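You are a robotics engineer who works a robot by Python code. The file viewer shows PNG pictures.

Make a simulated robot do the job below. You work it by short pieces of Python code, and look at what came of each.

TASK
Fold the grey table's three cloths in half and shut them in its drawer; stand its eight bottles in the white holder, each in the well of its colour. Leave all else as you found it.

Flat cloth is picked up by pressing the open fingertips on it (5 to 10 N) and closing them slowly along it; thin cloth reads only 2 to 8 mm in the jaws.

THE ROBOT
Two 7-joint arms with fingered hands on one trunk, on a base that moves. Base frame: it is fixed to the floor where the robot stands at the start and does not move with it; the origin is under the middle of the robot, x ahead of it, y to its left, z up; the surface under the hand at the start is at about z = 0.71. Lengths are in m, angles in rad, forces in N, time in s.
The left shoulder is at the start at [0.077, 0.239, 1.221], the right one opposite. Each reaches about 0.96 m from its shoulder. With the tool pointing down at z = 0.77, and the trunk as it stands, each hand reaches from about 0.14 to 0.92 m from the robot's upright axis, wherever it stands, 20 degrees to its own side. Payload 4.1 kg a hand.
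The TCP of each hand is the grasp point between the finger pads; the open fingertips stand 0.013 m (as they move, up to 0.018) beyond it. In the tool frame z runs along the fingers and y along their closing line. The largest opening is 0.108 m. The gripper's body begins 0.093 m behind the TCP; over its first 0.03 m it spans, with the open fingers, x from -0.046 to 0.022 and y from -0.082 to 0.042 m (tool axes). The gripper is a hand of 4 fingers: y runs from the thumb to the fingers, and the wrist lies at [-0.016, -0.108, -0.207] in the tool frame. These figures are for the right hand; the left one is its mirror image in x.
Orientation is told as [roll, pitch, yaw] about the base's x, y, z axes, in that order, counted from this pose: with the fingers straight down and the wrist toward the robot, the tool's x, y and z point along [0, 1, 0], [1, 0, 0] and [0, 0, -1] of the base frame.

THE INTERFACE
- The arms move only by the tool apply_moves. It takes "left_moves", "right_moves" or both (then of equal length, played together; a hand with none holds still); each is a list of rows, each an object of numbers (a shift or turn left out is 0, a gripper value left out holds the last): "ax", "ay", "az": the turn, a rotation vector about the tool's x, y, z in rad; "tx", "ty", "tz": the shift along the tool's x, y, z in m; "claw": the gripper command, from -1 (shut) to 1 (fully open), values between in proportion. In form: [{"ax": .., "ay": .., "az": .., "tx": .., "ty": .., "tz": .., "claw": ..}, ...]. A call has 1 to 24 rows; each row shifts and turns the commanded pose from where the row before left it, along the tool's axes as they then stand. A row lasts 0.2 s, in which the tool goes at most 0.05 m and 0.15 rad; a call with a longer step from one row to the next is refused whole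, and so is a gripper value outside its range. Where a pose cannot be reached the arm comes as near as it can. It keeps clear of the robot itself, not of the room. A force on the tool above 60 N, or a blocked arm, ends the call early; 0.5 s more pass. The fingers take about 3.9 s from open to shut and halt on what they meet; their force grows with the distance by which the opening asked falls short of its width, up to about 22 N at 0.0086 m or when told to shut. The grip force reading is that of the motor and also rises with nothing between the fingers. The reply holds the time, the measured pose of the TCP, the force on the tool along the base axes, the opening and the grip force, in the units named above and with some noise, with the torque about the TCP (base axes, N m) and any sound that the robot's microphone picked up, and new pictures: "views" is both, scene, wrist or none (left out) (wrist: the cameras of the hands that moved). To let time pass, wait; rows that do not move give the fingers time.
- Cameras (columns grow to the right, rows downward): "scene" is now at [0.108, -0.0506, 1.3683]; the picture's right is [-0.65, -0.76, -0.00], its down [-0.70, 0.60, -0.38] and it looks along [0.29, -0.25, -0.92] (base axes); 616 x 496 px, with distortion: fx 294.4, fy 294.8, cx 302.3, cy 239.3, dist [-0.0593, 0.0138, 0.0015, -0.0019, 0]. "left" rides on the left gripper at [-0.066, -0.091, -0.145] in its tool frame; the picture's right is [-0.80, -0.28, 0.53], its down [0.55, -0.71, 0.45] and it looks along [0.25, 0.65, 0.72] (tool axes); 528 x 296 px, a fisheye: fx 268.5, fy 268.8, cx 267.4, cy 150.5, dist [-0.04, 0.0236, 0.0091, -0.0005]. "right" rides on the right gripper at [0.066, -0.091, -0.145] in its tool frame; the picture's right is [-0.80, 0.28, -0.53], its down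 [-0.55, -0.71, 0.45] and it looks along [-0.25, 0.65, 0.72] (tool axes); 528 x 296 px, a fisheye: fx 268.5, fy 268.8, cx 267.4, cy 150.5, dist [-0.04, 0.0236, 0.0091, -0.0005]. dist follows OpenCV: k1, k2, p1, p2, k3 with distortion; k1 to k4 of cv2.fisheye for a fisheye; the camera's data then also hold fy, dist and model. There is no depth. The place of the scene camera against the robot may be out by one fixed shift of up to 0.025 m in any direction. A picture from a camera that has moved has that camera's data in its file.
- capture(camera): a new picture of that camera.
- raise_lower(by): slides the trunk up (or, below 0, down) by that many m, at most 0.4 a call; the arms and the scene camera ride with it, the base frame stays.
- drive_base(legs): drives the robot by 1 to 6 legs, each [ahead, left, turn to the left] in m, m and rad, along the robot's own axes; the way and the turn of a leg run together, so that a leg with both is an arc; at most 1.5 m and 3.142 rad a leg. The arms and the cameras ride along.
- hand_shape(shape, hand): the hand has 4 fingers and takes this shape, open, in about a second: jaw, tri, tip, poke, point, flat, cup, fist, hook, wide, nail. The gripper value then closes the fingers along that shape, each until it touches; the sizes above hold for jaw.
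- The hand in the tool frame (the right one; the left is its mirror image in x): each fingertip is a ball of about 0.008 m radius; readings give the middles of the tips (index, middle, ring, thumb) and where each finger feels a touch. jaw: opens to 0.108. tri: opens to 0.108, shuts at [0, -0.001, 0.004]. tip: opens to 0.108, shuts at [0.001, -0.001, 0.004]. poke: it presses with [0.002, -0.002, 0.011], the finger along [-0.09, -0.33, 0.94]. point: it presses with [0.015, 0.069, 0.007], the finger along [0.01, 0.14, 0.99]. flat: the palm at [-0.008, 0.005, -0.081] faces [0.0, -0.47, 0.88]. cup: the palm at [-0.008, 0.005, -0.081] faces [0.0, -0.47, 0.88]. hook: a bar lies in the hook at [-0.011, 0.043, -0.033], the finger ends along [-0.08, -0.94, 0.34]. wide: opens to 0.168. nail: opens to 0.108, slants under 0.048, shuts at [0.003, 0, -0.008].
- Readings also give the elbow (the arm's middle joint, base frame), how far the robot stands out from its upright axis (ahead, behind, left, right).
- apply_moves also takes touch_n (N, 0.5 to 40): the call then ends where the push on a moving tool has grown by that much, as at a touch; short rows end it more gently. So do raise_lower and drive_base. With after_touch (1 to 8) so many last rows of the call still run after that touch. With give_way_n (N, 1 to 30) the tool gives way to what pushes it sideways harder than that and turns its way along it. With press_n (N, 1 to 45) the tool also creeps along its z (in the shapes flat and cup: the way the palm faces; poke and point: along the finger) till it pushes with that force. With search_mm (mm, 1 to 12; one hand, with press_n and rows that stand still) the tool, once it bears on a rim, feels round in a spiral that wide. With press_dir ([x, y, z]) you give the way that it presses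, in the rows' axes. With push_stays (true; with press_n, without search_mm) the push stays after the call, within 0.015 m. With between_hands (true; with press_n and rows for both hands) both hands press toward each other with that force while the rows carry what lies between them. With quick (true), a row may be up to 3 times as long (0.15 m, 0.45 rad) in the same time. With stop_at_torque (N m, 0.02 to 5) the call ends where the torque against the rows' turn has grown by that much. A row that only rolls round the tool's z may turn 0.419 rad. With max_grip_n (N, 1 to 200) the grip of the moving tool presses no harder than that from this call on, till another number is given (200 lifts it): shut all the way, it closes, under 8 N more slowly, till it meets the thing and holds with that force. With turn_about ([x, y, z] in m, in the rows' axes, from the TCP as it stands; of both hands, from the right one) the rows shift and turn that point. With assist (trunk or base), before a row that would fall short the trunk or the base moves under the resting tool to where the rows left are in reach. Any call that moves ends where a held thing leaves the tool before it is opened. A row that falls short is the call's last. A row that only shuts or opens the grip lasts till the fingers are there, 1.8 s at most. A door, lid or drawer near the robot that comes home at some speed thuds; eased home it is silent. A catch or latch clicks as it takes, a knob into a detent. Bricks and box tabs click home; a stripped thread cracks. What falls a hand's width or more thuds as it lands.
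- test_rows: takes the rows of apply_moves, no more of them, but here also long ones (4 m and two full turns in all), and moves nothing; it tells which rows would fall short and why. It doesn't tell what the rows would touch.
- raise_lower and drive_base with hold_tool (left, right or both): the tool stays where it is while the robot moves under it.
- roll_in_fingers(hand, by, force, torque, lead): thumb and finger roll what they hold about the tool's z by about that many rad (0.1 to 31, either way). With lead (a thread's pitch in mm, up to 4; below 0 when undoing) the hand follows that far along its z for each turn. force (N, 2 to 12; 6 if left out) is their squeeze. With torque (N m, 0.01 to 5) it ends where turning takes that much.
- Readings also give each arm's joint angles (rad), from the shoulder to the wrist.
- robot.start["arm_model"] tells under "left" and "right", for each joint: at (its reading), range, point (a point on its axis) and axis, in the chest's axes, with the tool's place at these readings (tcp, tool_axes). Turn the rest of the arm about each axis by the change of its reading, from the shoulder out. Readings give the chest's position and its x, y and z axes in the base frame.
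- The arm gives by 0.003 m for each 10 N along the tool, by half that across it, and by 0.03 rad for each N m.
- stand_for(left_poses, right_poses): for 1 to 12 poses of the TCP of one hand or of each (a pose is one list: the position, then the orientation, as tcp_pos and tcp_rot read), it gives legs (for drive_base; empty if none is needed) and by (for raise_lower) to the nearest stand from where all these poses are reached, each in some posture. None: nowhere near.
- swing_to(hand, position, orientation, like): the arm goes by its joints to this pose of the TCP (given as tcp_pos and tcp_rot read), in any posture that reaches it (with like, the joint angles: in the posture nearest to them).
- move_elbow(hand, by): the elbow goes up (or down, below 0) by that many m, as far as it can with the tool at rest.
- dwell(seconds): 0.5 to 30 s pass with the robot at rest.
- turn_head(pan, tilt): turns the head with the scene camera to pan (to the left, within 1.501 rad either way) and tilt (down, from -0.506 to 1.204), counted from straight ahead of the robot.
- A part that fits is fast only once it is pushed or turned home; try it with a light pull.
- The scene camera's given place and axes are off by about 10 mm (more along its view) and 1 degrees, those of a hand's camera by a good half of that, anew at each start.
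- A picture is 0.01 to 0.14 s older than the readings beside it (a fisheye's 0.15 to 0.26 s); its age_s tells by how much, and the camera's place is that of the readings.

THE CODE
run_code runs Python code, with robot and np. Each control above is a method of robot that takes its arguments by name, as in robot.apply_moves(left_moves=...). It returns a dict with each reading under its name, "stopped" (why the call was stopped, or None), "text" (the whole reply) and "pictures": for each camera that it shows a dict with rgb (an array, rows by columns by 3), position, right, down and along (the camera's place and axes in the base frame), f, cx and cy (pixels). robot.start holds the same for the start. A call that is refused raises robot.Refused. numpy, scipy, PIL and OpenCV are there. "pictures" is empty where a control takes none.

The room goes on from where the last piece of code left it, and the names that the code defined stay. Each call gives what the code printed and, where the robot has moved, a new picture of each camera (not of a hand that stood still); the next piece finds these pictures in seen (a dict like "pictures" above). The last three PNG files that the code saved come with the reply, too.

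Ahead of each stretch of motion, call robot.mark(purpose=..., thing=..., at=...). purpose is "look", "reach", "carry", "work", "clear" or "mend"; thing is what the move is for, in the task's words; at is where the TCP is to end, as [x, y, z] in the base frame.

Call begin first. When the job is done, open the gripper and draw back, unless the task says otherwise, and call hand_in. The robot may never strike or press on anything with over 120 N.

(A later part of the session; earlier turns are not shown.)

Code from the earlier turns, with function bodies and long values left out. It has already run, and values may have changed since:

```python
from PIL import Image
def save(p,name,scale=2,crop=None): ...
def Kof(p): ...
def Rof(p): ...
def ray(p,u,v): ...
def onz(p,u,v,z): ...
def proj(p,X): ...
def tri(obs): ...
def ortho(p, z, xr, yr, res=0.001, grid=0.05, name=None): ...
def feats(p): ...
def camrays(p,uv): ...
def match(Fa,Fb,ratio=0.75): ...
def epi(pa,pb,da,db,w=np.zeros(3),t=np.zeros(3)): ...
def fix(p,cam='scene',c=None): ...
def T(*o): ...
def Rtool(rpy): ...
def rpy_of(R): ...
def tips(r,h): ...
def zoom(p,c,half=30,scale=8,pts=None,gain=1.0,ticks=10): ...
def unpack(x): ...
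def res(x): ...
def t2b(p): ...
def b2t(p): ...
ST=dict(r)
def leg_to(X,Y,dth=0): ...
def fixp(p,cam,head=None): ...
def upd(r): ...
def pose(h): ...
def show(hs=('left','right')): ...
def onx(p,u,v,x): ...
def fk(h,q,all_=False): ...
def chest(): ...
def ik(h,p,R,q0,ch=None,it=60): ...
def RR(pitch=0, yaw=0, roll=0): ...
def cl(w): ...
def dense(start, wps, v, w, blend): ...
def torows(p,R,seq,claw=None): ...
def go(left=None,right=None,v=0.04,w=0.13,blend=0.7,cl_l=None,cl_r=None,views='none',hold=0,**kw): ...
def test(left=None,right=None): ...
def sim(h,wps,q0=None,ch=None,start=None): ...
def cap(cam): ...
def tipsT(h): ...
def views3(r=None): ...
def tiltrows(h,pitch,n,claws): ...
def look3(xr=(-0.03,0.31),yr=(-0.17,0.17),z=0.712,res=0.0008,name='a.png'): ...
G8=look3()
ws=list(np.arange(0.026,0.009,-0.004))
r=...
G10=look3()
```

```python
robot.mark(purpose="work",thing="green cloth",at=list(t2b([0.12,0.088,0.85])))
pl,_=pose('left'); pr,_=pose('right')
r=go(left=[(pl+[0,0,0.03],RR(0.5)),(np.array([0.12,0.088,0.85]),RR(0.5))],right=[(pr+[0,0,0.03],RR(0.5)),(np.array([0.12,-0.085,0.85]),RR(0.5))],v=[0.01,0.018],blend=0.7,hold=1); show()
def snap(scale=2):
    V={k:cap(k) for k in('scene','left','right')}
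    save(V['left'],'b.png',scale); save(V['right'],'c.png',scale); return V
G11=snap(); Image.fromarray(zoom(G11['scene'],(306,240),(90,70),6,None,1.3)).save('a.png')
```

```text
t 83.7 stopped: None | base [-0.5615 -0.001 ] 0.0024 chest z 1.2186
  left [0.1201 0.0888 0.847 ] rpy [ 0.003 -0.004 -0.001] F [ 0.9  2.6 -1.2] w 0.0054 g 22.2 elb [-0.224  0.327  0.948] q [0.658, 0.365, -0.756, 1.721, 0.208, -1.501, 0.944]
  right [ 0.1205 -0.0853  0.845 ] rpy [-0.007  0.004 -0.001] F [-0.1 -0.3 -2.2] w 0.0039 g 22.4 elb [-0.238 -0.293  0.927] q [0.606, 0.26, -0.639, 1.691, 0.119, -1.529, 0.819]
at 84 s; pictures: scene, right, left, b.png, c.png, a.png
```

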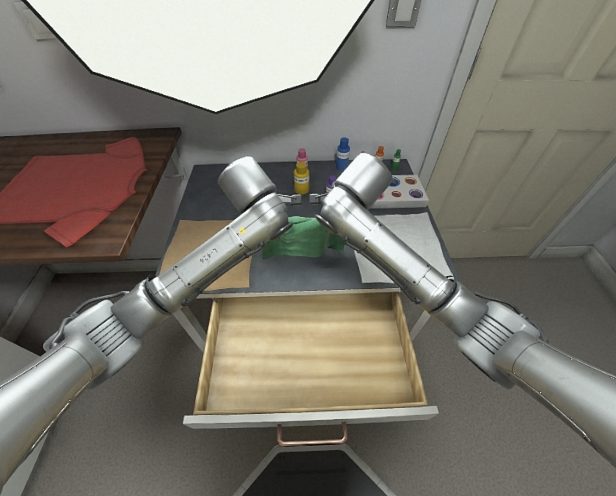

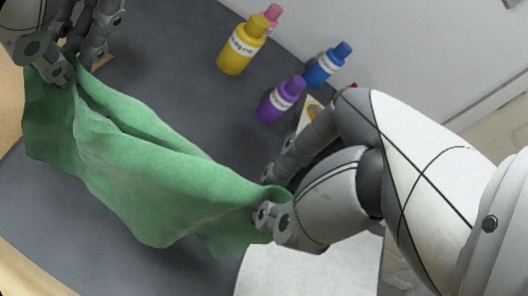

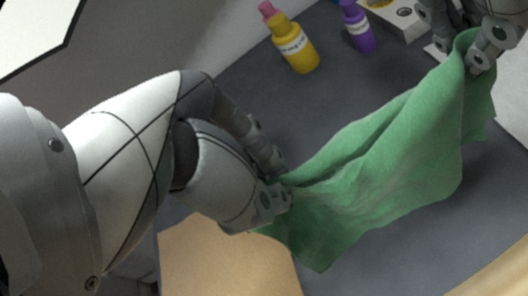

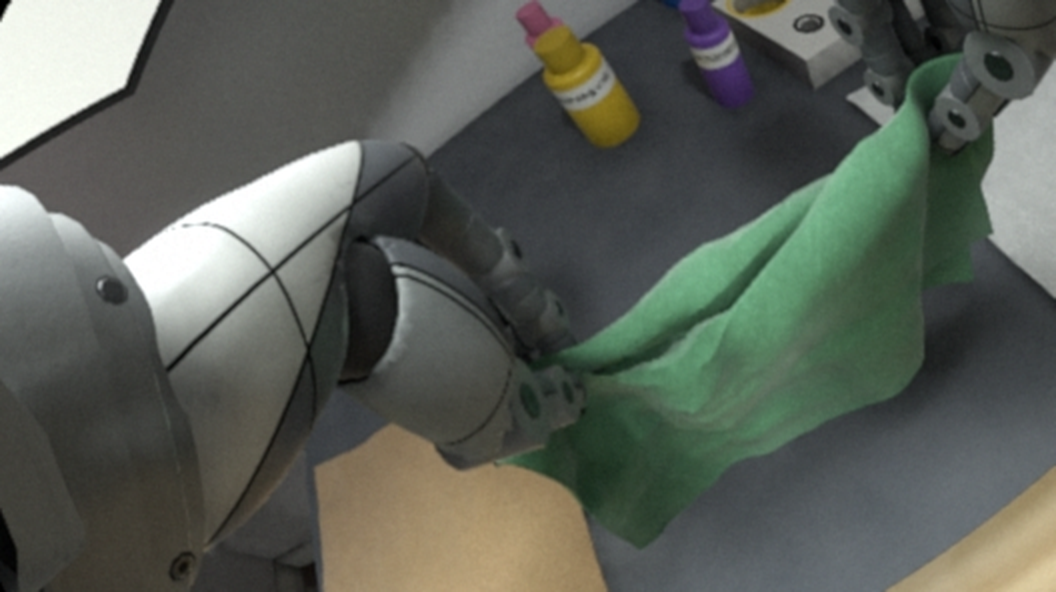

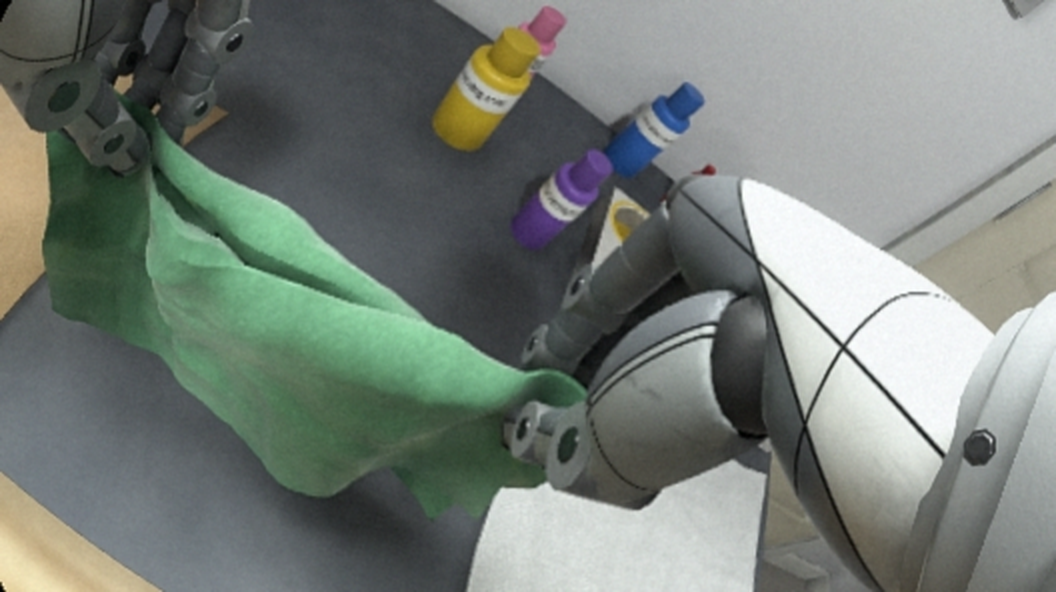

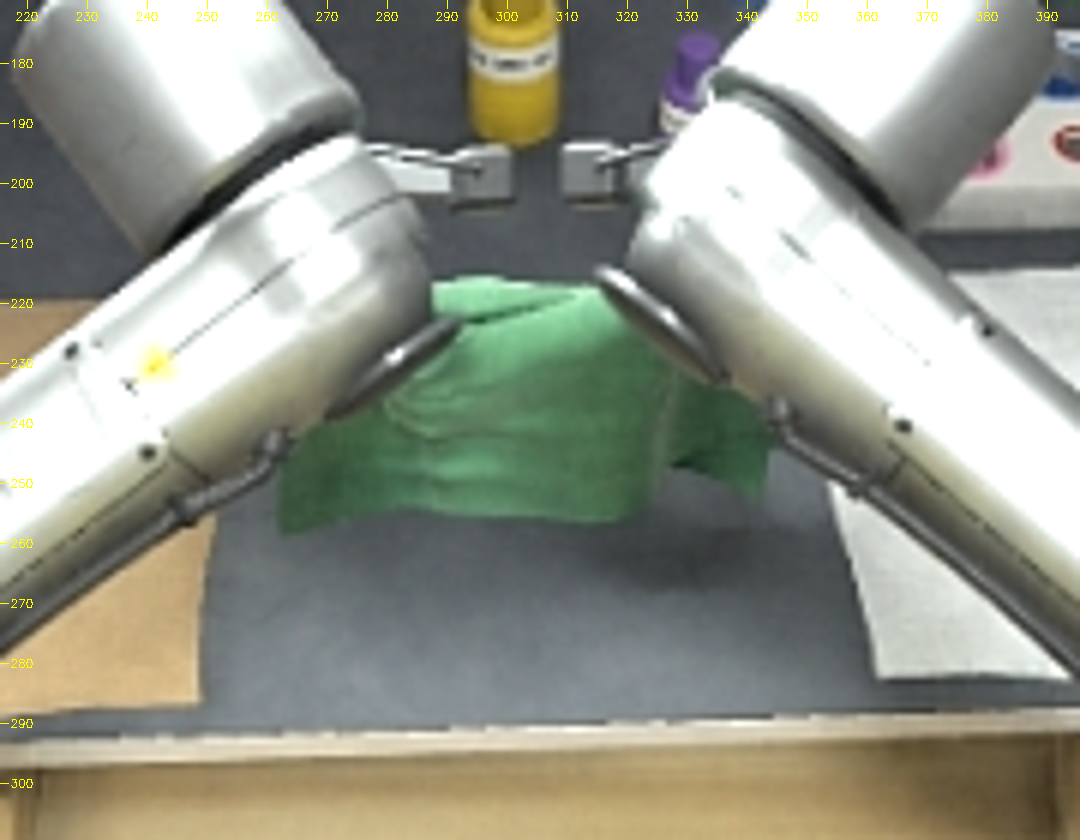

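```python
V=G11
print('near-left corner',tri([(V['scene'],262.5,258),(V['left'],320,273.5),(V['right'],26,156)]))
print('near-right corner',tri([(V['scene'],342,252),(V['left'],486,139),(V['right'],216,259)]))
print('far right corner?',tri([(V['left'],495,117),(V['right'],237,257)]))
print('bulge',tri([(V['scene'],319,256),(V['left'],455,193),(V['right'],158,248)]))
print('valley end',tri([(V['scene'],312,218),(V['left'],414,90),(V['right'],210,159)]))
print('left notch',tri([(V['scene'],281,254),(V['left'],368,231),(V['right'],80,177)]))
Image.fromarray(np.hstack([zoom(V['left'],(460,110),(60,70),5,None,1.6),zoom(V['right'],(215,226),(60,70),5,None,1.6)])).save('a.png')
```

```text
near-left corner (array([0.0754, 0.1101, 0.7547]), [array([-0. ,  0.1]), array([1.4, 0.1]), array([-0.3, -1.6])])
near-right corner (array([ 0.1022, -0.1025,  0.7339]), [array([-0.5,  0.4]), array([ 0.6, -0.1]), array([ 1.2, -0.6])])
far right corner? (array([ 0.1031, -0.1088,  0.7676]), [array([0. , 0.1]), array([ 0. , -0.1])])
bulge (array([ 0.0775, -0.0382,  0.7509]), [array([-0.1,  0.6]), array([ 2.3, -5. ]), array([-4.2, -1.2])])
valley end (array([ 0.1185, -0.0272,  0.8581]), [array([ 2.6, -0.9]), array([0.7, 1.2]), array([-10. ,  -4.2])])
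left notch (array([0.0953, 0.058 , 0.7417]), [array([1.8, 0.5]), array([-3.3,  0.7]), array([-1.4, -1.1])])
at 84 s; pictures: a.png
```

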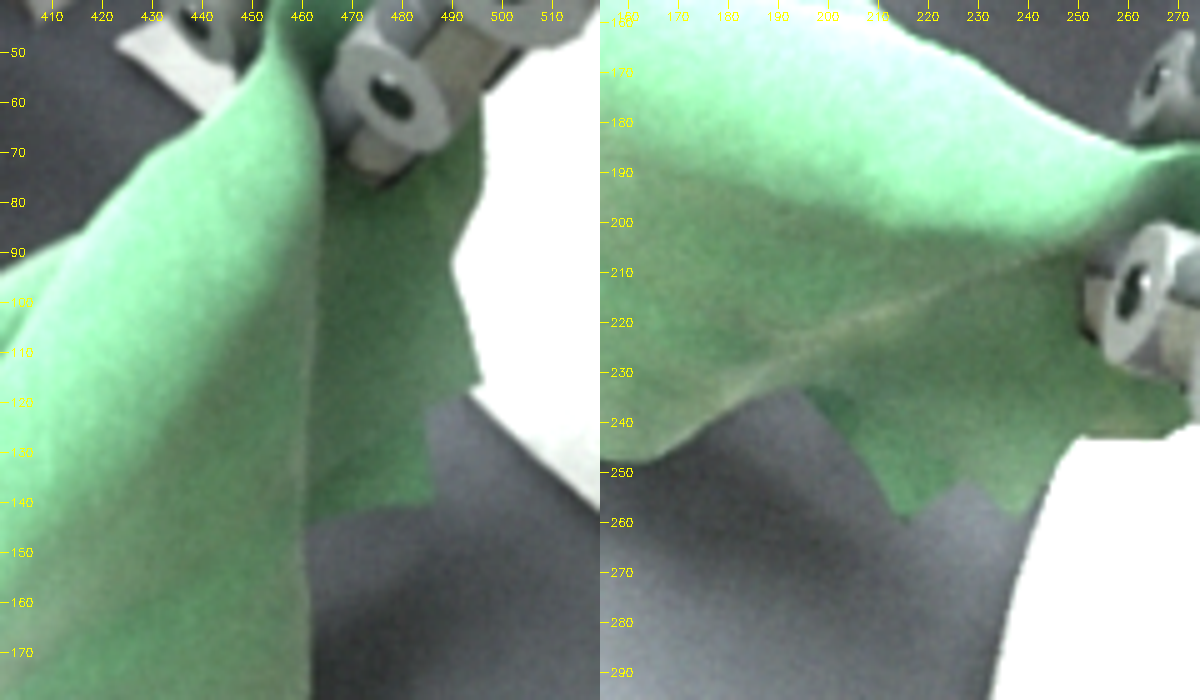

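```python
def both(path,yl,yr): 
    return dict(left=[(np.array([x,yl,z]),RR(pt)) for x,z,pt in path],right=[(np.array([x,yr,z]),RR(pt)) for x,z,pt in path])
robot.mark(purpose="carry",thing="green cloth",at=list(t2b([-0.135,0.089,0.645])))
P1=both([(-0.04,0.84,0),(-0.15,0.75,0),(-0.238,0.746,0)],0.089,-0.089)
r=go(**P1,v=[0.028,0.025,0.018],blend=0.8); show()
G12=snap(); Image.fromarray(zoom(G12['scene'],(306,370),(120,70),4,None,1.2)).save('a.png')
```

```text
t 88.5 stopped: None | base [-0.5614 -0.0011] 0.0024 chest z 1.2196
  left [-0.2383  0.089   0.7453] rpy [ 0.     0.    -0.001] F [ 3.6  1.4 -2. ] w 0.0027 g 22.1 elb [-0.495  0.393  0.868] q [-0.038, 0.49, -1.216, 2.288, -0.482, -1.592, 1.192]
  right [-0.2379 -0.0887  0.7439] rpy [ 0.005 -0.005 -0.005] F [ 1.7 -1.   0. ] w 0.0039 g 22.0 elb [-0.543 -0.363  0.86 ] q [-0.169, 0.403, -1.094, 2.272, -0.534, -1.511, 1.04]
at 89 s; pictures: scene, right, left, b.png, c.png, a.png
```

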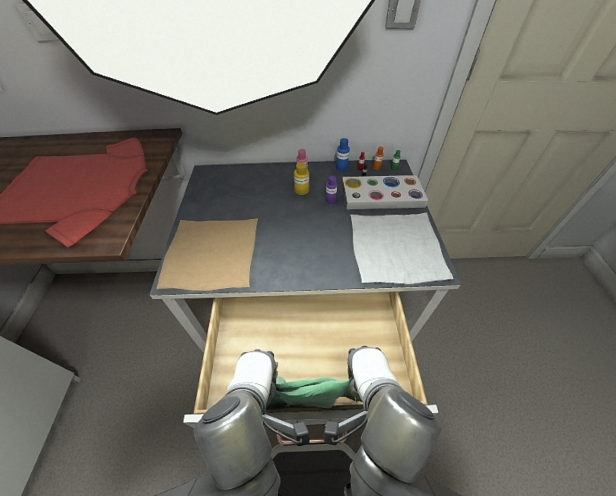

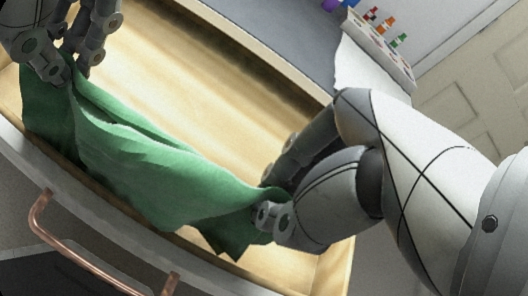

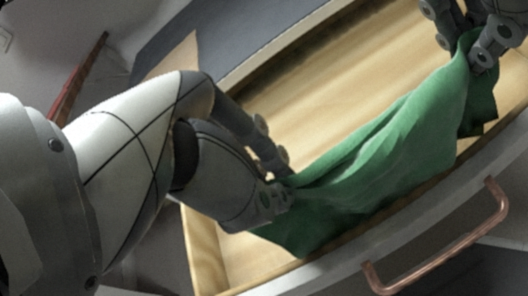

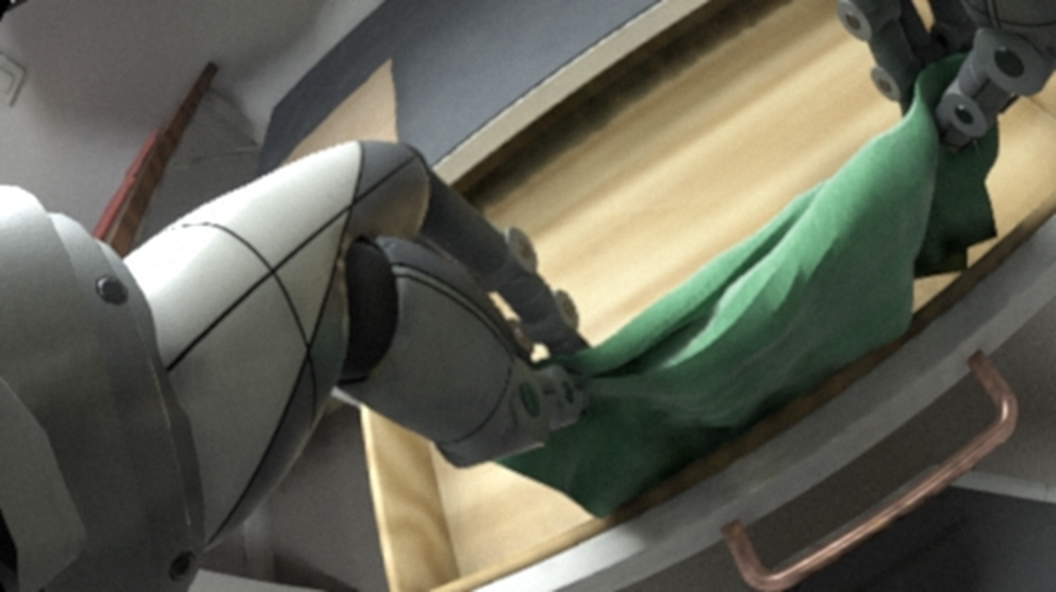

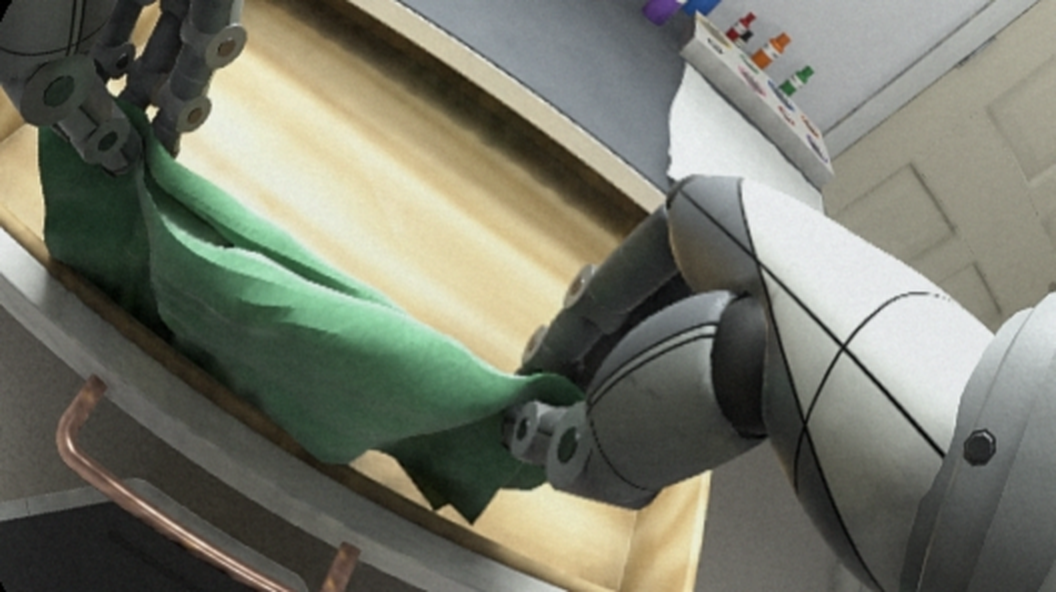

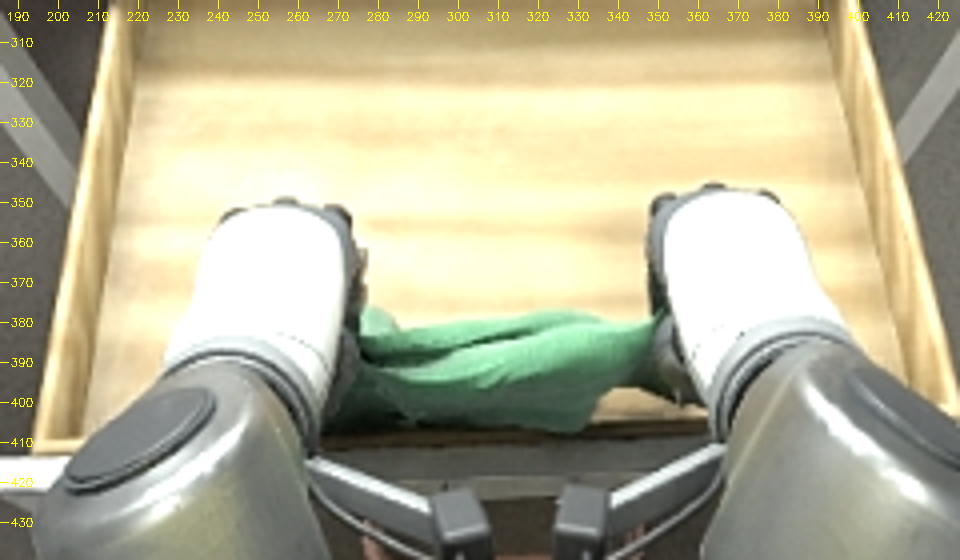

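```python
P2=both([(-0.225,0.722,0),(-0.19,0.692,-3),(-0.155,0.664,-6),(-0.128,0.650,-8)],0.089,-0.089)
r=go(**P2,v=0.012,blend=0.7); show()
G13=snap(); ortho(G13['scene'],0.63,(-0.30,0.04),(-0.27,0.27),res=0.0005,name='a.png');
```

```text
t 92.1 stopped: None | base [-0.5615 -0.001 ] 0.0024 chest z 1.2199
  left [-0.1276  0.0884  0.6505] rpy [-0.     0.138 -0.001] F [ 0.3 -0.1  0.9] w 0.0027 g 21.6 elb [-0.41   0.375  0.869] q [0.162, 0.438, -1.065, 1.897, -0.122, -1.37, 1.182]
  right [-0.1278 -0.0887  0.6504] rpy [-0.002  0.136  0.008] F [-1.  -0.7  0.5] w 0.0039 g 21.9 elb [-0.445 -0.345  0.854] q [0.063, 0.349, -0.935, 1.885, -0.178, -1.354, 1.019]
at 92 s; pictures: scene, right, left, b.png, c.png, a.png
```

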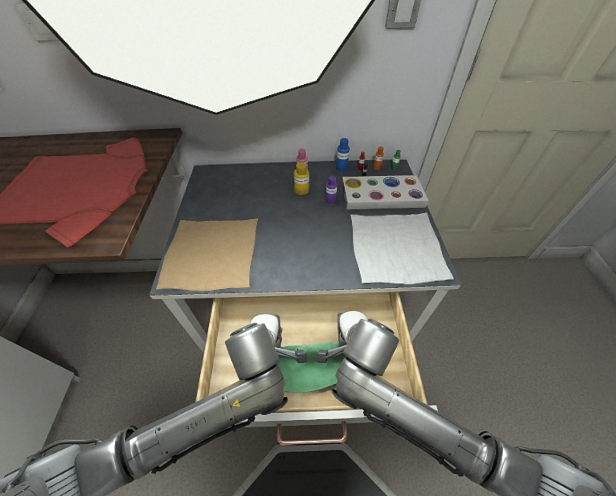

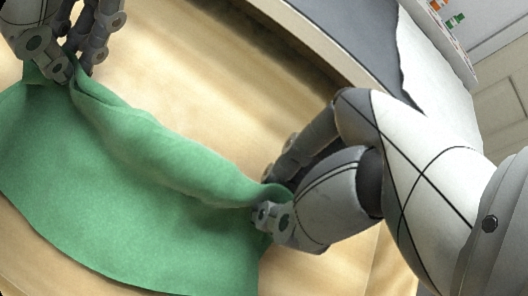

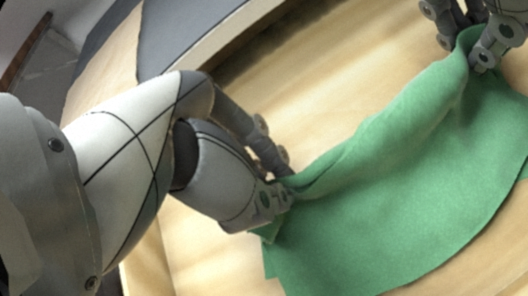

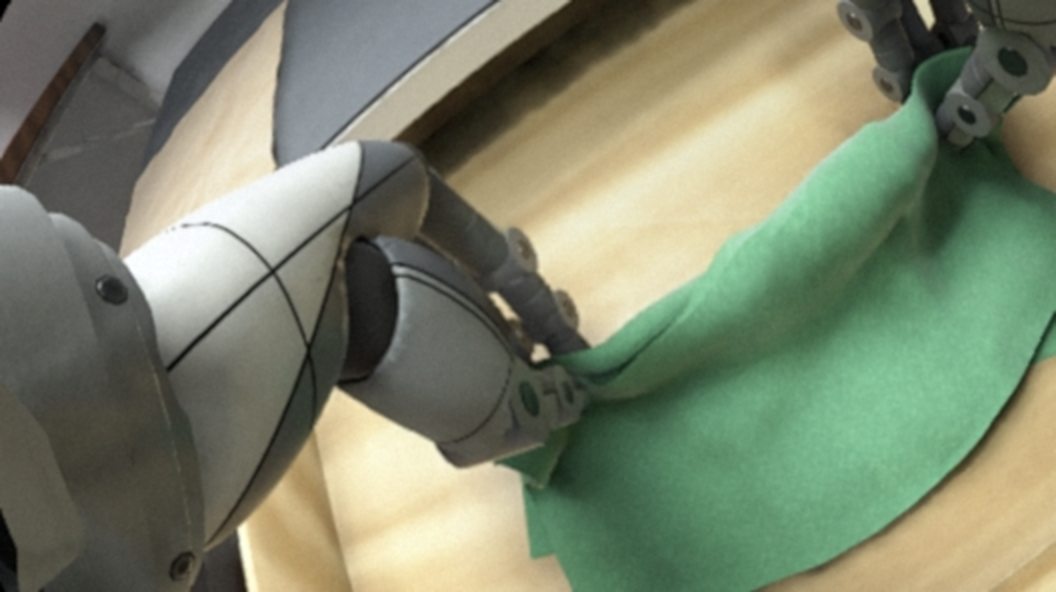

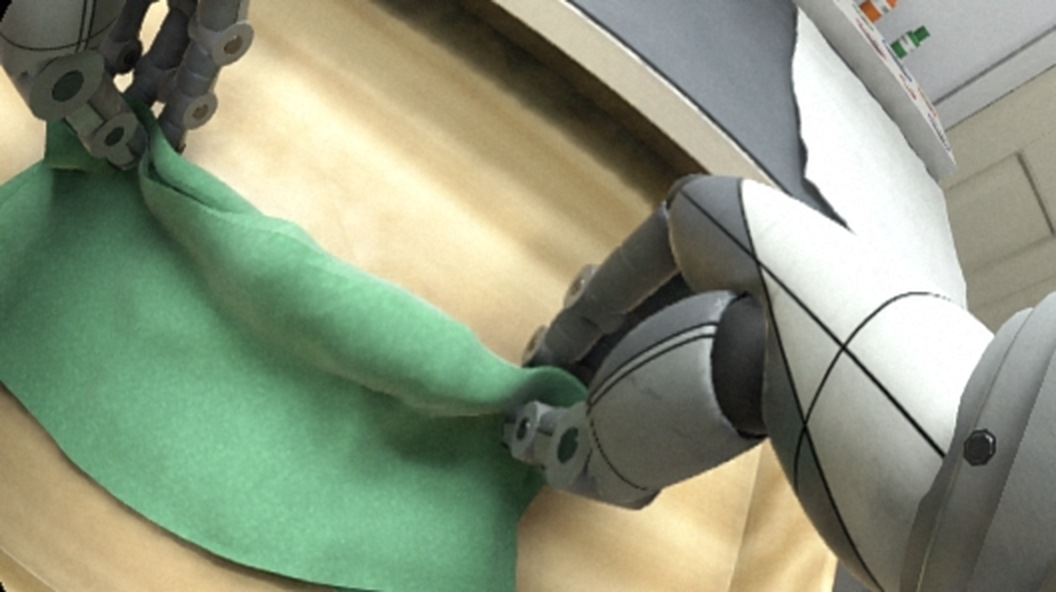

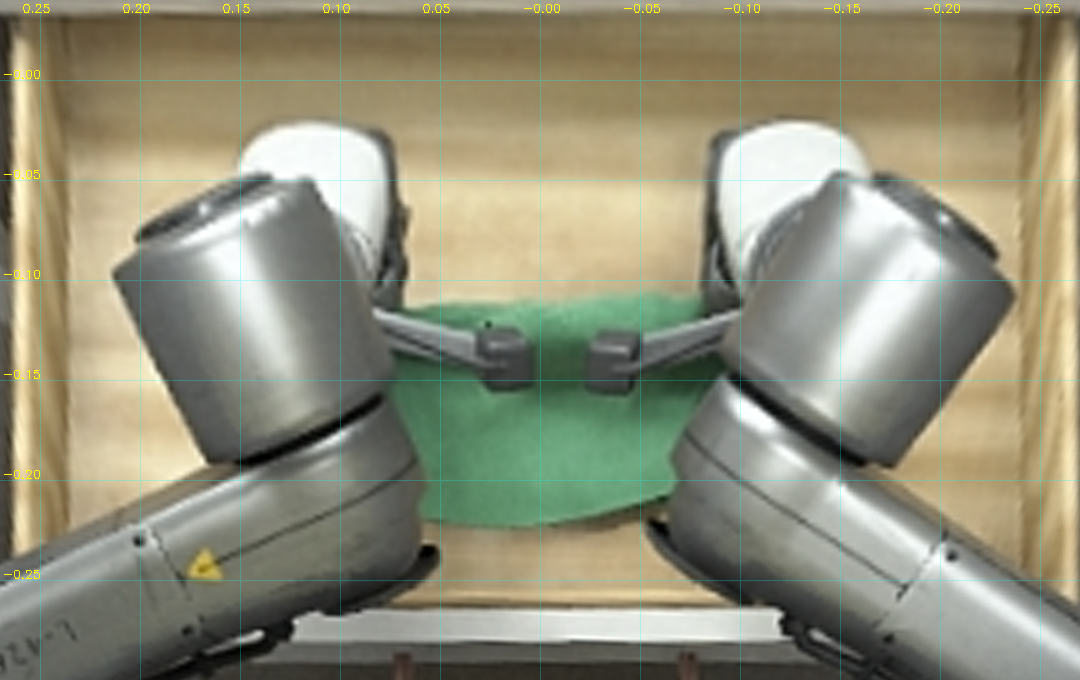

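```python
V=G13
Image.fromarray(np.hstack([ortho(V[k],0.63,(-0.28,-0.05),(-0.16,0.16),res=0.0005) for k in('left','right')])).save('a.png')
print(onz(V['left'],266,279,0.628),onz(V['left'],520,181,0.628))
print(tri([(V['left'],420,272),(V['right'],60,243)]))
# floor height by plane sweep of the cloth edge between the two hand cameras
for z in(0.622,0.628,0.634,0.64):
    print(z,[np.round(onz(V['left'],u,v,z)[:2],4) for u,v in((380,294),(440,266),(480,232))],[np.round(onz(V['right'],u,v,z)[:2],4) for u,v in((40,236),(100,273),(160,293))])
```

```text
[-0.1752  0.1315  0.628 ] [-0.2123 -0.0627  0.628 ]
(array([-0.2265,  0.0288,  0.5805]), [array([0.1, 0.2]), array([ 0.1, -0.2])])
0.622 [array([-0.2217,  0.0595]), array([-0.2258,  0.0151]), array([-0.2224, -0.0199])] [array([-0.2263,  0.0339]), array([-0.2228, -0.0137]), array([-0.2137, -0.0553])]
0.628 [array([-0.2211,  0.0585]), array([-0.2251,  0.0156]), array([-0.2218, -0.0184])] [array([-0.2254,  0.0321]), array([-0.222, -0.014]), array([-0.2132, -0.0543])]
0.634 [array([-0.2205,  0.0575]), array([-0.2243,  0.016 ]), array([-0.2211, -0.0168])] [array([-0.2245,  0.0303]), array([-0.2212, -0.0143]), array([-0.2127, -0.0532])]
0.64 [array([-0.2199,  0.0565]), array([-0.2236,  0.0164]), array([-0.2205, -0.0153])] [array([-0.2236,  0.0285]), array([-0.2204, -0.0146]), array([-0.2122, -0.0522])]
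at 92 s; pictures: a.png
```

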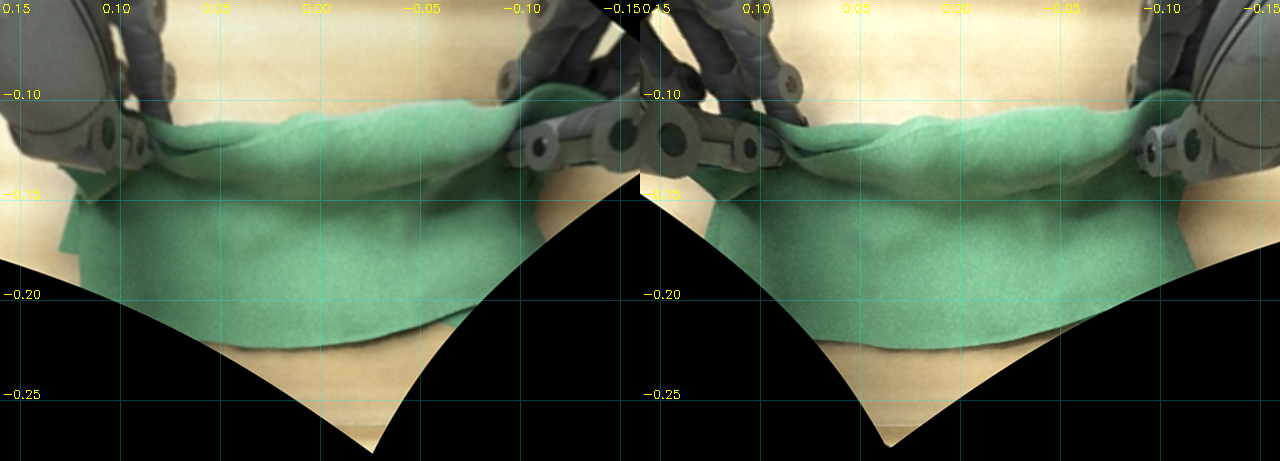

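```python
robot.mark(purpose="work",thing="green cloth",at=list(t2b([-0.128,0.089,0.64])))
r=go(**both([(-0.128,0.646,5)],0.089,-0.089),v=0.005,w=0.06,blend=0.5,hold=2); show(); print(ST['left_mean force'],ST['right_mean force'])
r=upd(robot.apply_moves(left_moves=[dict(tz=0.0)]*6,right_moves=[dict(tz=0.0)]*6,press_n=4,push_stays=True)); show(); print(tipsT('left'),tipsT('right')); print(ST['left_mean force'],ST['right_mean force'])
def look2(xr=(-0.28,-0.03),yr=(-0.16,0.16),z=0.63,res=0.0005,name='a.png'):
    V={k:cap(k) for k in('scene','left','right')}
    Image.fromarray(np.hstack([ortho(V[k],z,xr,yr,res=res) for k in('left','right')])).save(name); return V
G14=look2()
```

```text
t 94.2 stopped: None | base [-0.5615 -0.001 ] 0.0024 chest z 1.2199
  left [-0.128   0.0888  0.6455] rpy [-0.002 -0.089 -0.001] F [ 1.7 -0.2  1.4] w 0.0027 g 21.9 elb [-0.447  0.38   0.865] q [0.073, 0.449, -1.108, 1.841, -0.449, -1.203, 1.307]
  right [-0.1283 -0.0886  0.6464] rpy [-0.002 -0.087 -0.001] F [-0.2 -0.6  0.5] w 0.0039 g 22.0 elb [-0.484 -0.35   0.852] q [-0.031, 0.36, -0.974, 1.836, -0.489, -1.155, 1.154]
[1.6, -0.81, 1.68] [-0.28, -0.37, 0.61]
t 95.9 stopped: None | base [-0.5615 -0.001 ] 0.0024 chest z 1.2199
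  left [-0.1273  0.0891  0.6424] rpy [-0.002 -0.087 -0.001] F [ 1.3 -0.5  0.8] w 0.0027 g 21.8 elb [-0.447  0.379  0.865] q [0.073, 0.447, -1.107, 1.831, -0.45, -1.194, 1.311]
  right [-0.1277 -0.0887  0.6419] rpy [-0.002 -0.087 -0.001] F [ 0.4 -1.1  0.8] w 0.0039 g 22.0 elb [-0.484 -0.348  0.852] q [-0.031, 0.358, -0.974, 1.82, -0.492, -1.143, 1.159]
[[-0.1166  0.0783  0.6397]
 [-0.1188  0.0986  0.639 ]
 [-0.1236  0.1163  0.642 ]
 [-0.1299  0.0864  0.6411]] [[-0.1188 -0.0839  0.6394]
 [-0.1209 -0.0994  0.6402]
 [-0.1227 -0.1159  0.6423]
 [-0.1321 -0.0861  0.6409]]
[1.25, -0.82, 1.45] [-0.32, -0.7, 0.87]
at 96 s; pictures: scene, right, left, a.png
```

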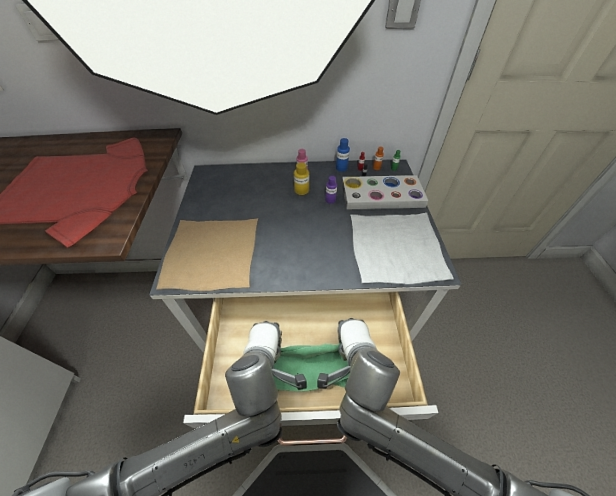

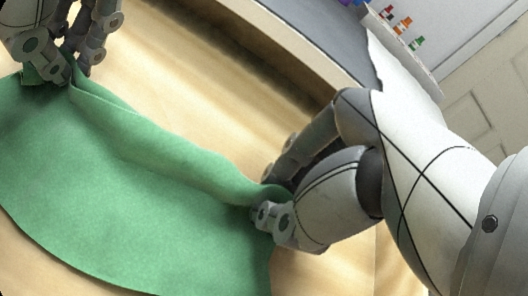

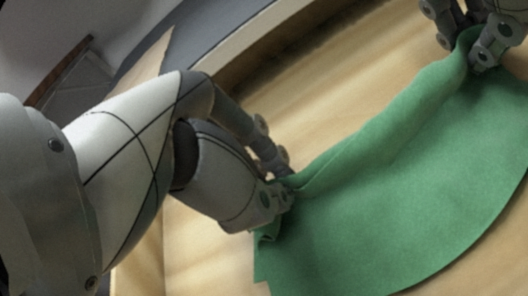

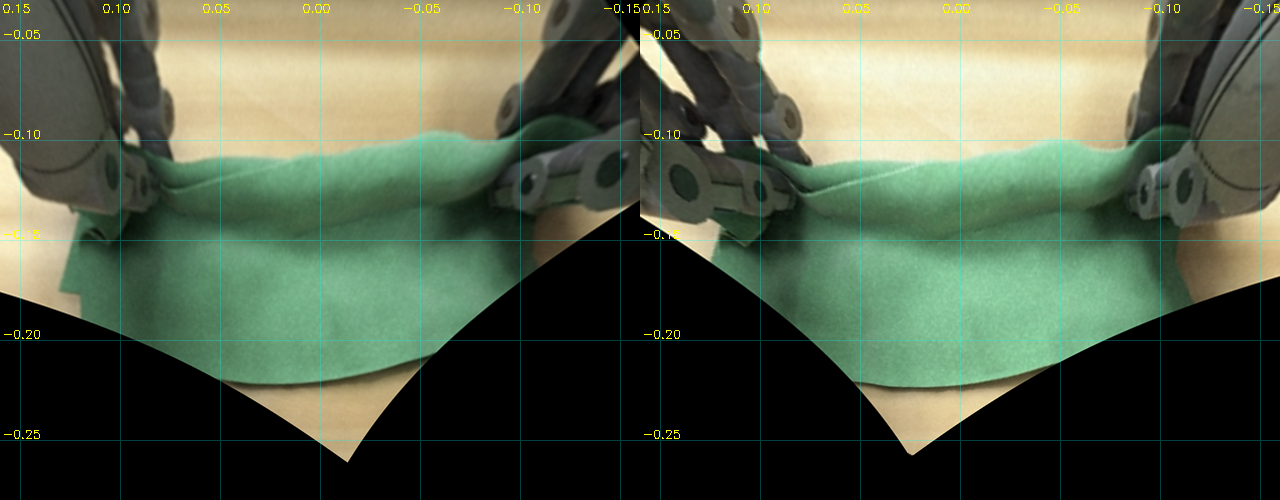

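```python
r=upd(robot.apply_moves(left_moves=[dict(tz=0.0)]*8,right_moves=[dict(tz=0.0)]*8,press_n=5,push_stays=True)); show(); print(tipsT('left'),tipsT('right')); print(ST['left_mean force'],ST['right_mean force'])
G14=look2(z=0.622)
```

```text
t 98.0 stopped: None | base [-0.5615 -0.001 ] 0.0024 chest z 1.22
  left [-0.1269  0.0891  0.6377] rpy [-0.002 -0.089 -0.001] F [ 0.6 -1.3  3.7] w 0.0027 g 21.9 elb [-0.447  0.378  0.864] q [0.072, 0.443, -1.107, 1.815, -0.456, -1.18, 1.316]
  right [-0.1275 -0.0888  0.6364] rpy [-0.002 -0.087 -0.001] F [-0.6 -0.8  3.6] w 0.0039 g 22.4 elb [-0.485 -0.348  0.852] q [-0.033, 0.356, -0.972, 1.801, -0.496, -1.126, 1.166]
[[-0.1163  0.0783  0.6351]
 [-0.1185  0.0986  0.6343]
 [-0.1233  0.1163  0.6373]
 [-0.1296  0.0864  0.6364]] [[-0.1185 -0.0841  0.6339]
 [-0.1207 -0.0996  0.6347]
 [-0.1225 -0.1161  0.6368]
 [-0.1319 -0.0862  0.6354]]
[1.15, -1.07, 2.38] [-0.66, -0.56, 2.04]
at 98 s; pictures: scene, right, left, a.png
```

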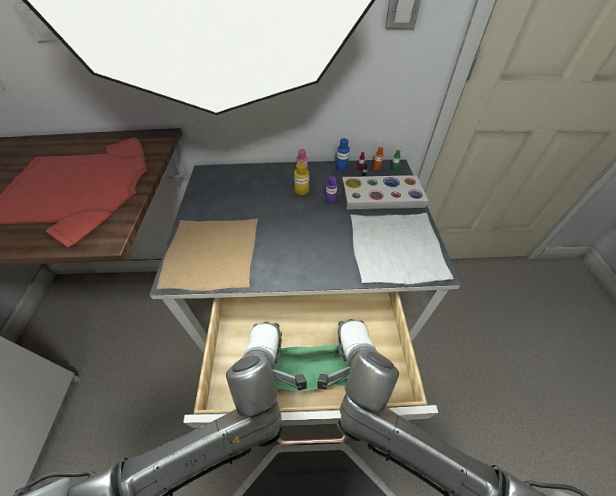

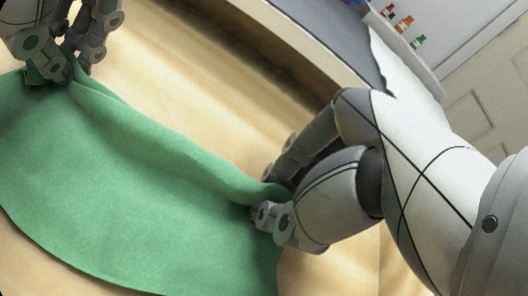

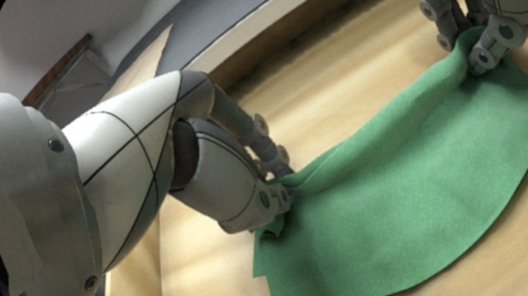

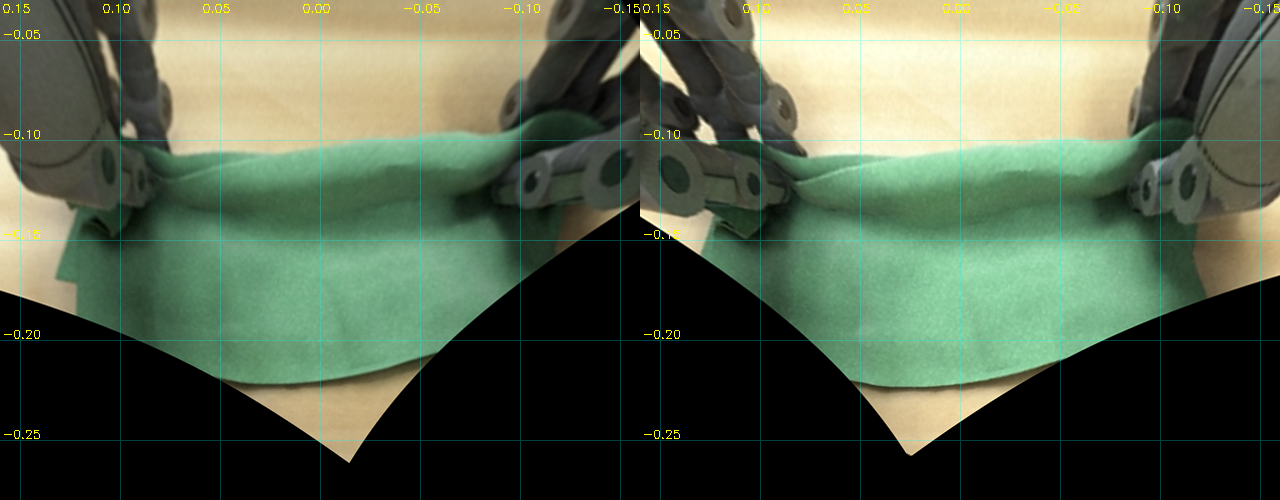

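```python
ws=list(np.arange(0.014,0.051,0.006))
r=upd(robot.apply_moves(right_moves=[dict(claw=cl(w)) for w in ws],press_n=4,push_stays=True)); show(); print(tipsT('right'))
G15=look2(z=0.626)
Image.fromarray(zoom(G15['scene'],(306,370),(120,70),4,None,1.2)).save('b.png')
```

```text
t 100.9 stopped: None | base [-0.5614 -0.0011] 0.0024 chest z 1.2199
  left [-0.1273  0.0887  0.6372] rpy [-0.002 -0.089 -0.001] F [ 1.2 -2.2  4.4] w 0.0027 g 22.4 elb [-0.448  0.377  0.864] q [0.07, 0.443, -1.107, 1.813, -0.457, -1.178, 1.318]
  right [-0.1272 -0.0887  0.6399] rpy [ 0.    -0.082 -0.003] F [0.5 0.5 3.7] w 0.054 g 0.1 elb [-0.484 -0.347  0.852] q [-0.031, 0.354, -0.969, 1.813, -0.485, -1.138, 1.159]
[[-0.0943 -0.0792  0.6387]
 [-0.0934 -0.0974  0.6392]
 [-0.0941 -0.1159  0.6421]
 [-0.1626 -0.0923  0.6335]]
at 101 s; pictures: scene, right, a.png, b.png
```

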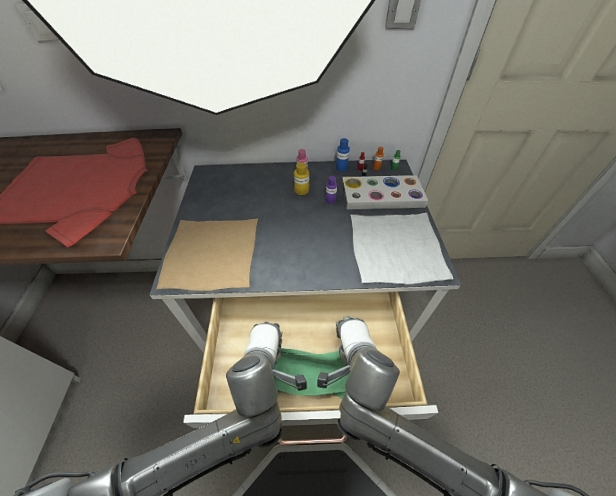

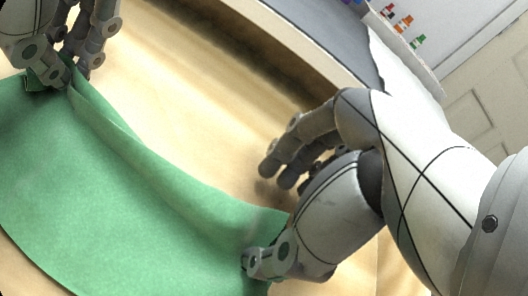

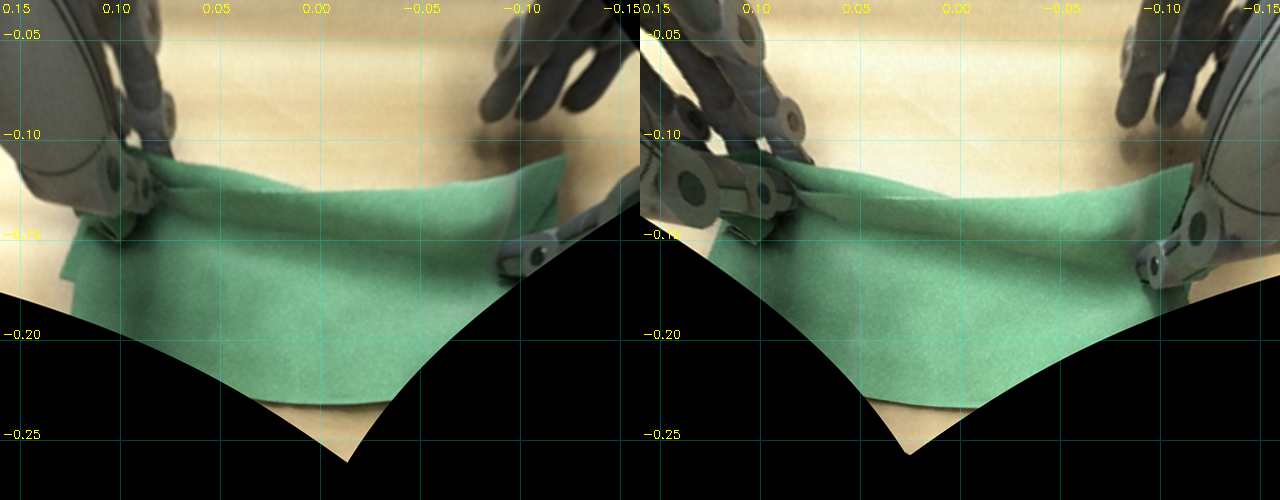

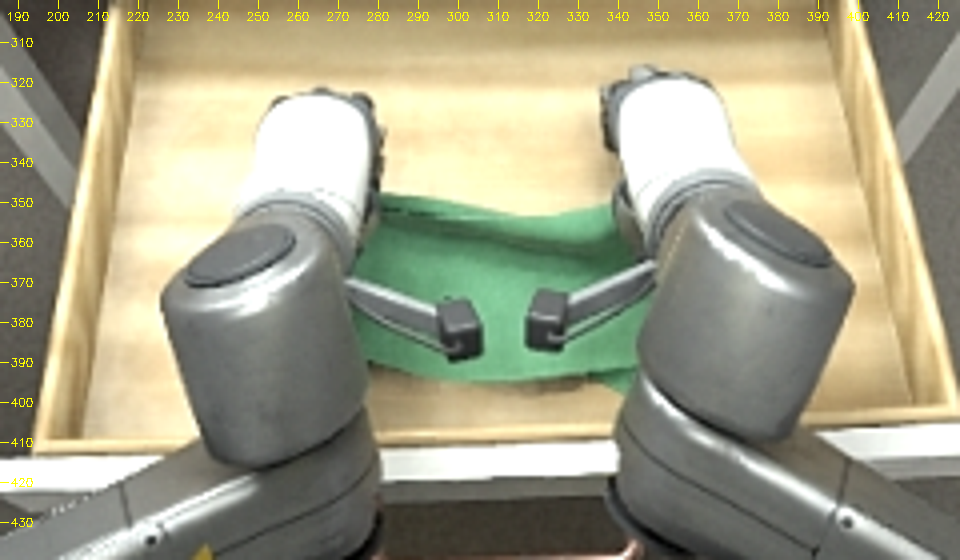

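```python
Image.fromarray(np.vstack([ortho(V['scene'],0.626,(-0.28,-0.08),(-0.16,0.16),res=0.0004) for V in(G14,G15)])).save('a.png')
Image.fromarray(np.hstack([zoom(G15['right'],(250,240),(70,55),4,None,1.4),zoom(G15['left'],(460,110),(68,55),4,None,1.6)])).save('b.png')
```

```text
at 101 s; pictures: a.png, b.png
```

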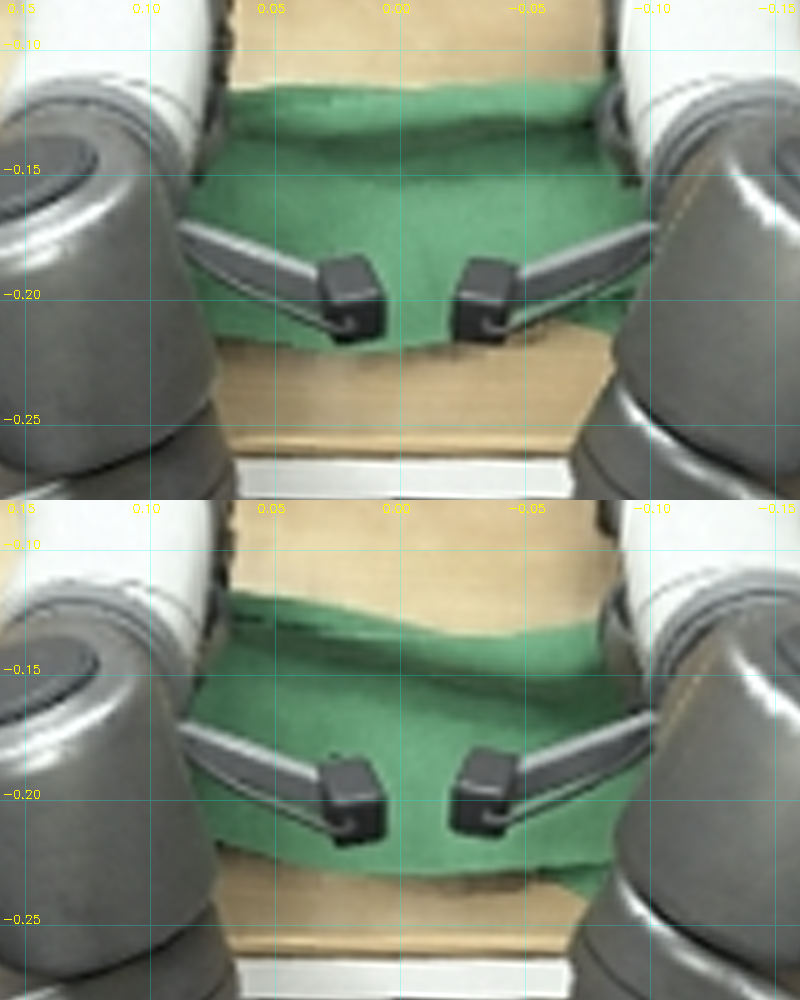

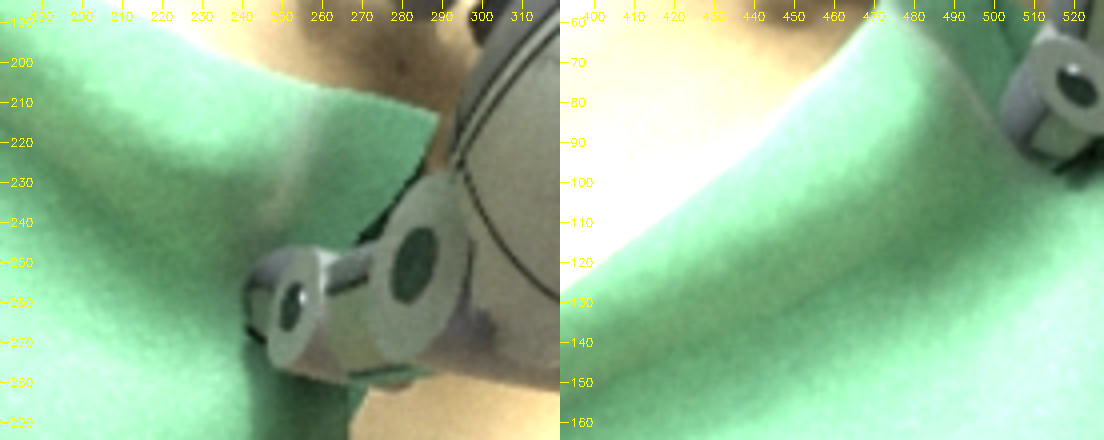

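```python
robot.mark(purpose="clear",thing="green cloth",at=list(t2b([-0.09,0.16,0.75])))
pl,Rl=pose('left'); pr,Rr_=pose('right')
# ease off the floor while the left opens
r=go(left=[(pl+[0.002,0,0.006],RR(2))],right=[(pr+[0.002,0,0.005],RR(2))],v=0.003,blend=0.3,cl_l=cl(0.035),hold=5); show()
pl,Rl=pose('left'); pr,Rr_=pose('right')
r=go(left=[(pl+[0.045,0,0.003],RR(2)),(pl+[0.055,0.0,0.05],RR(2)),(np.array([-0.07,0.19,0.76]),RR(2))],right=[(pr+[0.04,0,0.003],RR(2)),(pr+[0.05,0,0.05],RR(2)),(np.array([-0.07,-0.19,0.76]),RR(2))],v=[0.01,0.02,0.035],blend=0.6); show()
G16=snap(); ortho(G16['scene'],0.626,(-0.28,0.0),(-0.2,0.2),res=0.0004,name='a.png');
```

```text
t 102.8 stopped: None | base [-0.5615 -0.001 ] 0.0024 chest z 1.2199
  left [-0.1251  0.0882  0.6425] rpy [-0.002 -0.031 -0.001] F [ 0.2  0.3 -1. ] w 0.0345 g 0.0 elb [-0.438  0.376  0.865] q [0.094, 0.44, -1.093, 1.843, -0.365, -1.23, 1.265]
  right [-0.1256 -0.0891  0.643 ] rpy [-0.    -0.042 -0.005] F [-0.7 -0.9  0.1] w 0.0503 g 0.1 elb [-0.477 -0.346  0.852] q [-0.014, 0.351, -0.96, 1.834, -0.422, -1.183, 1.121]
t 105.9 stopped: None | base [-0.5614 -0.0011] 0.0024 chest z 1.2192
  left [-0.0702  0.1905  0.7598] rpy [-0.003 -0.038 -0.001] F [-0.   0.8 -1.2] w 0.0345 g 0.1 elb [-0.405  0.463  0.918] q [0.173, 0.693, -0.887, 2.169, -0.047, -1.353, 1.115]
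  right [-0.0689 -0.1892  0.7599] rpy [ 0.    -0.03   0.004] F [ 0.  -0.8 -0.2] w 0.0503 g 0.0 elb [-0.433 -0.423  0.887] q [0.084, 0.559, -0.74, 2.157, -0.066, -1.377, 0.925]
at 106 s; pictures: scene, right, left, b.png, c.png, a.png
```

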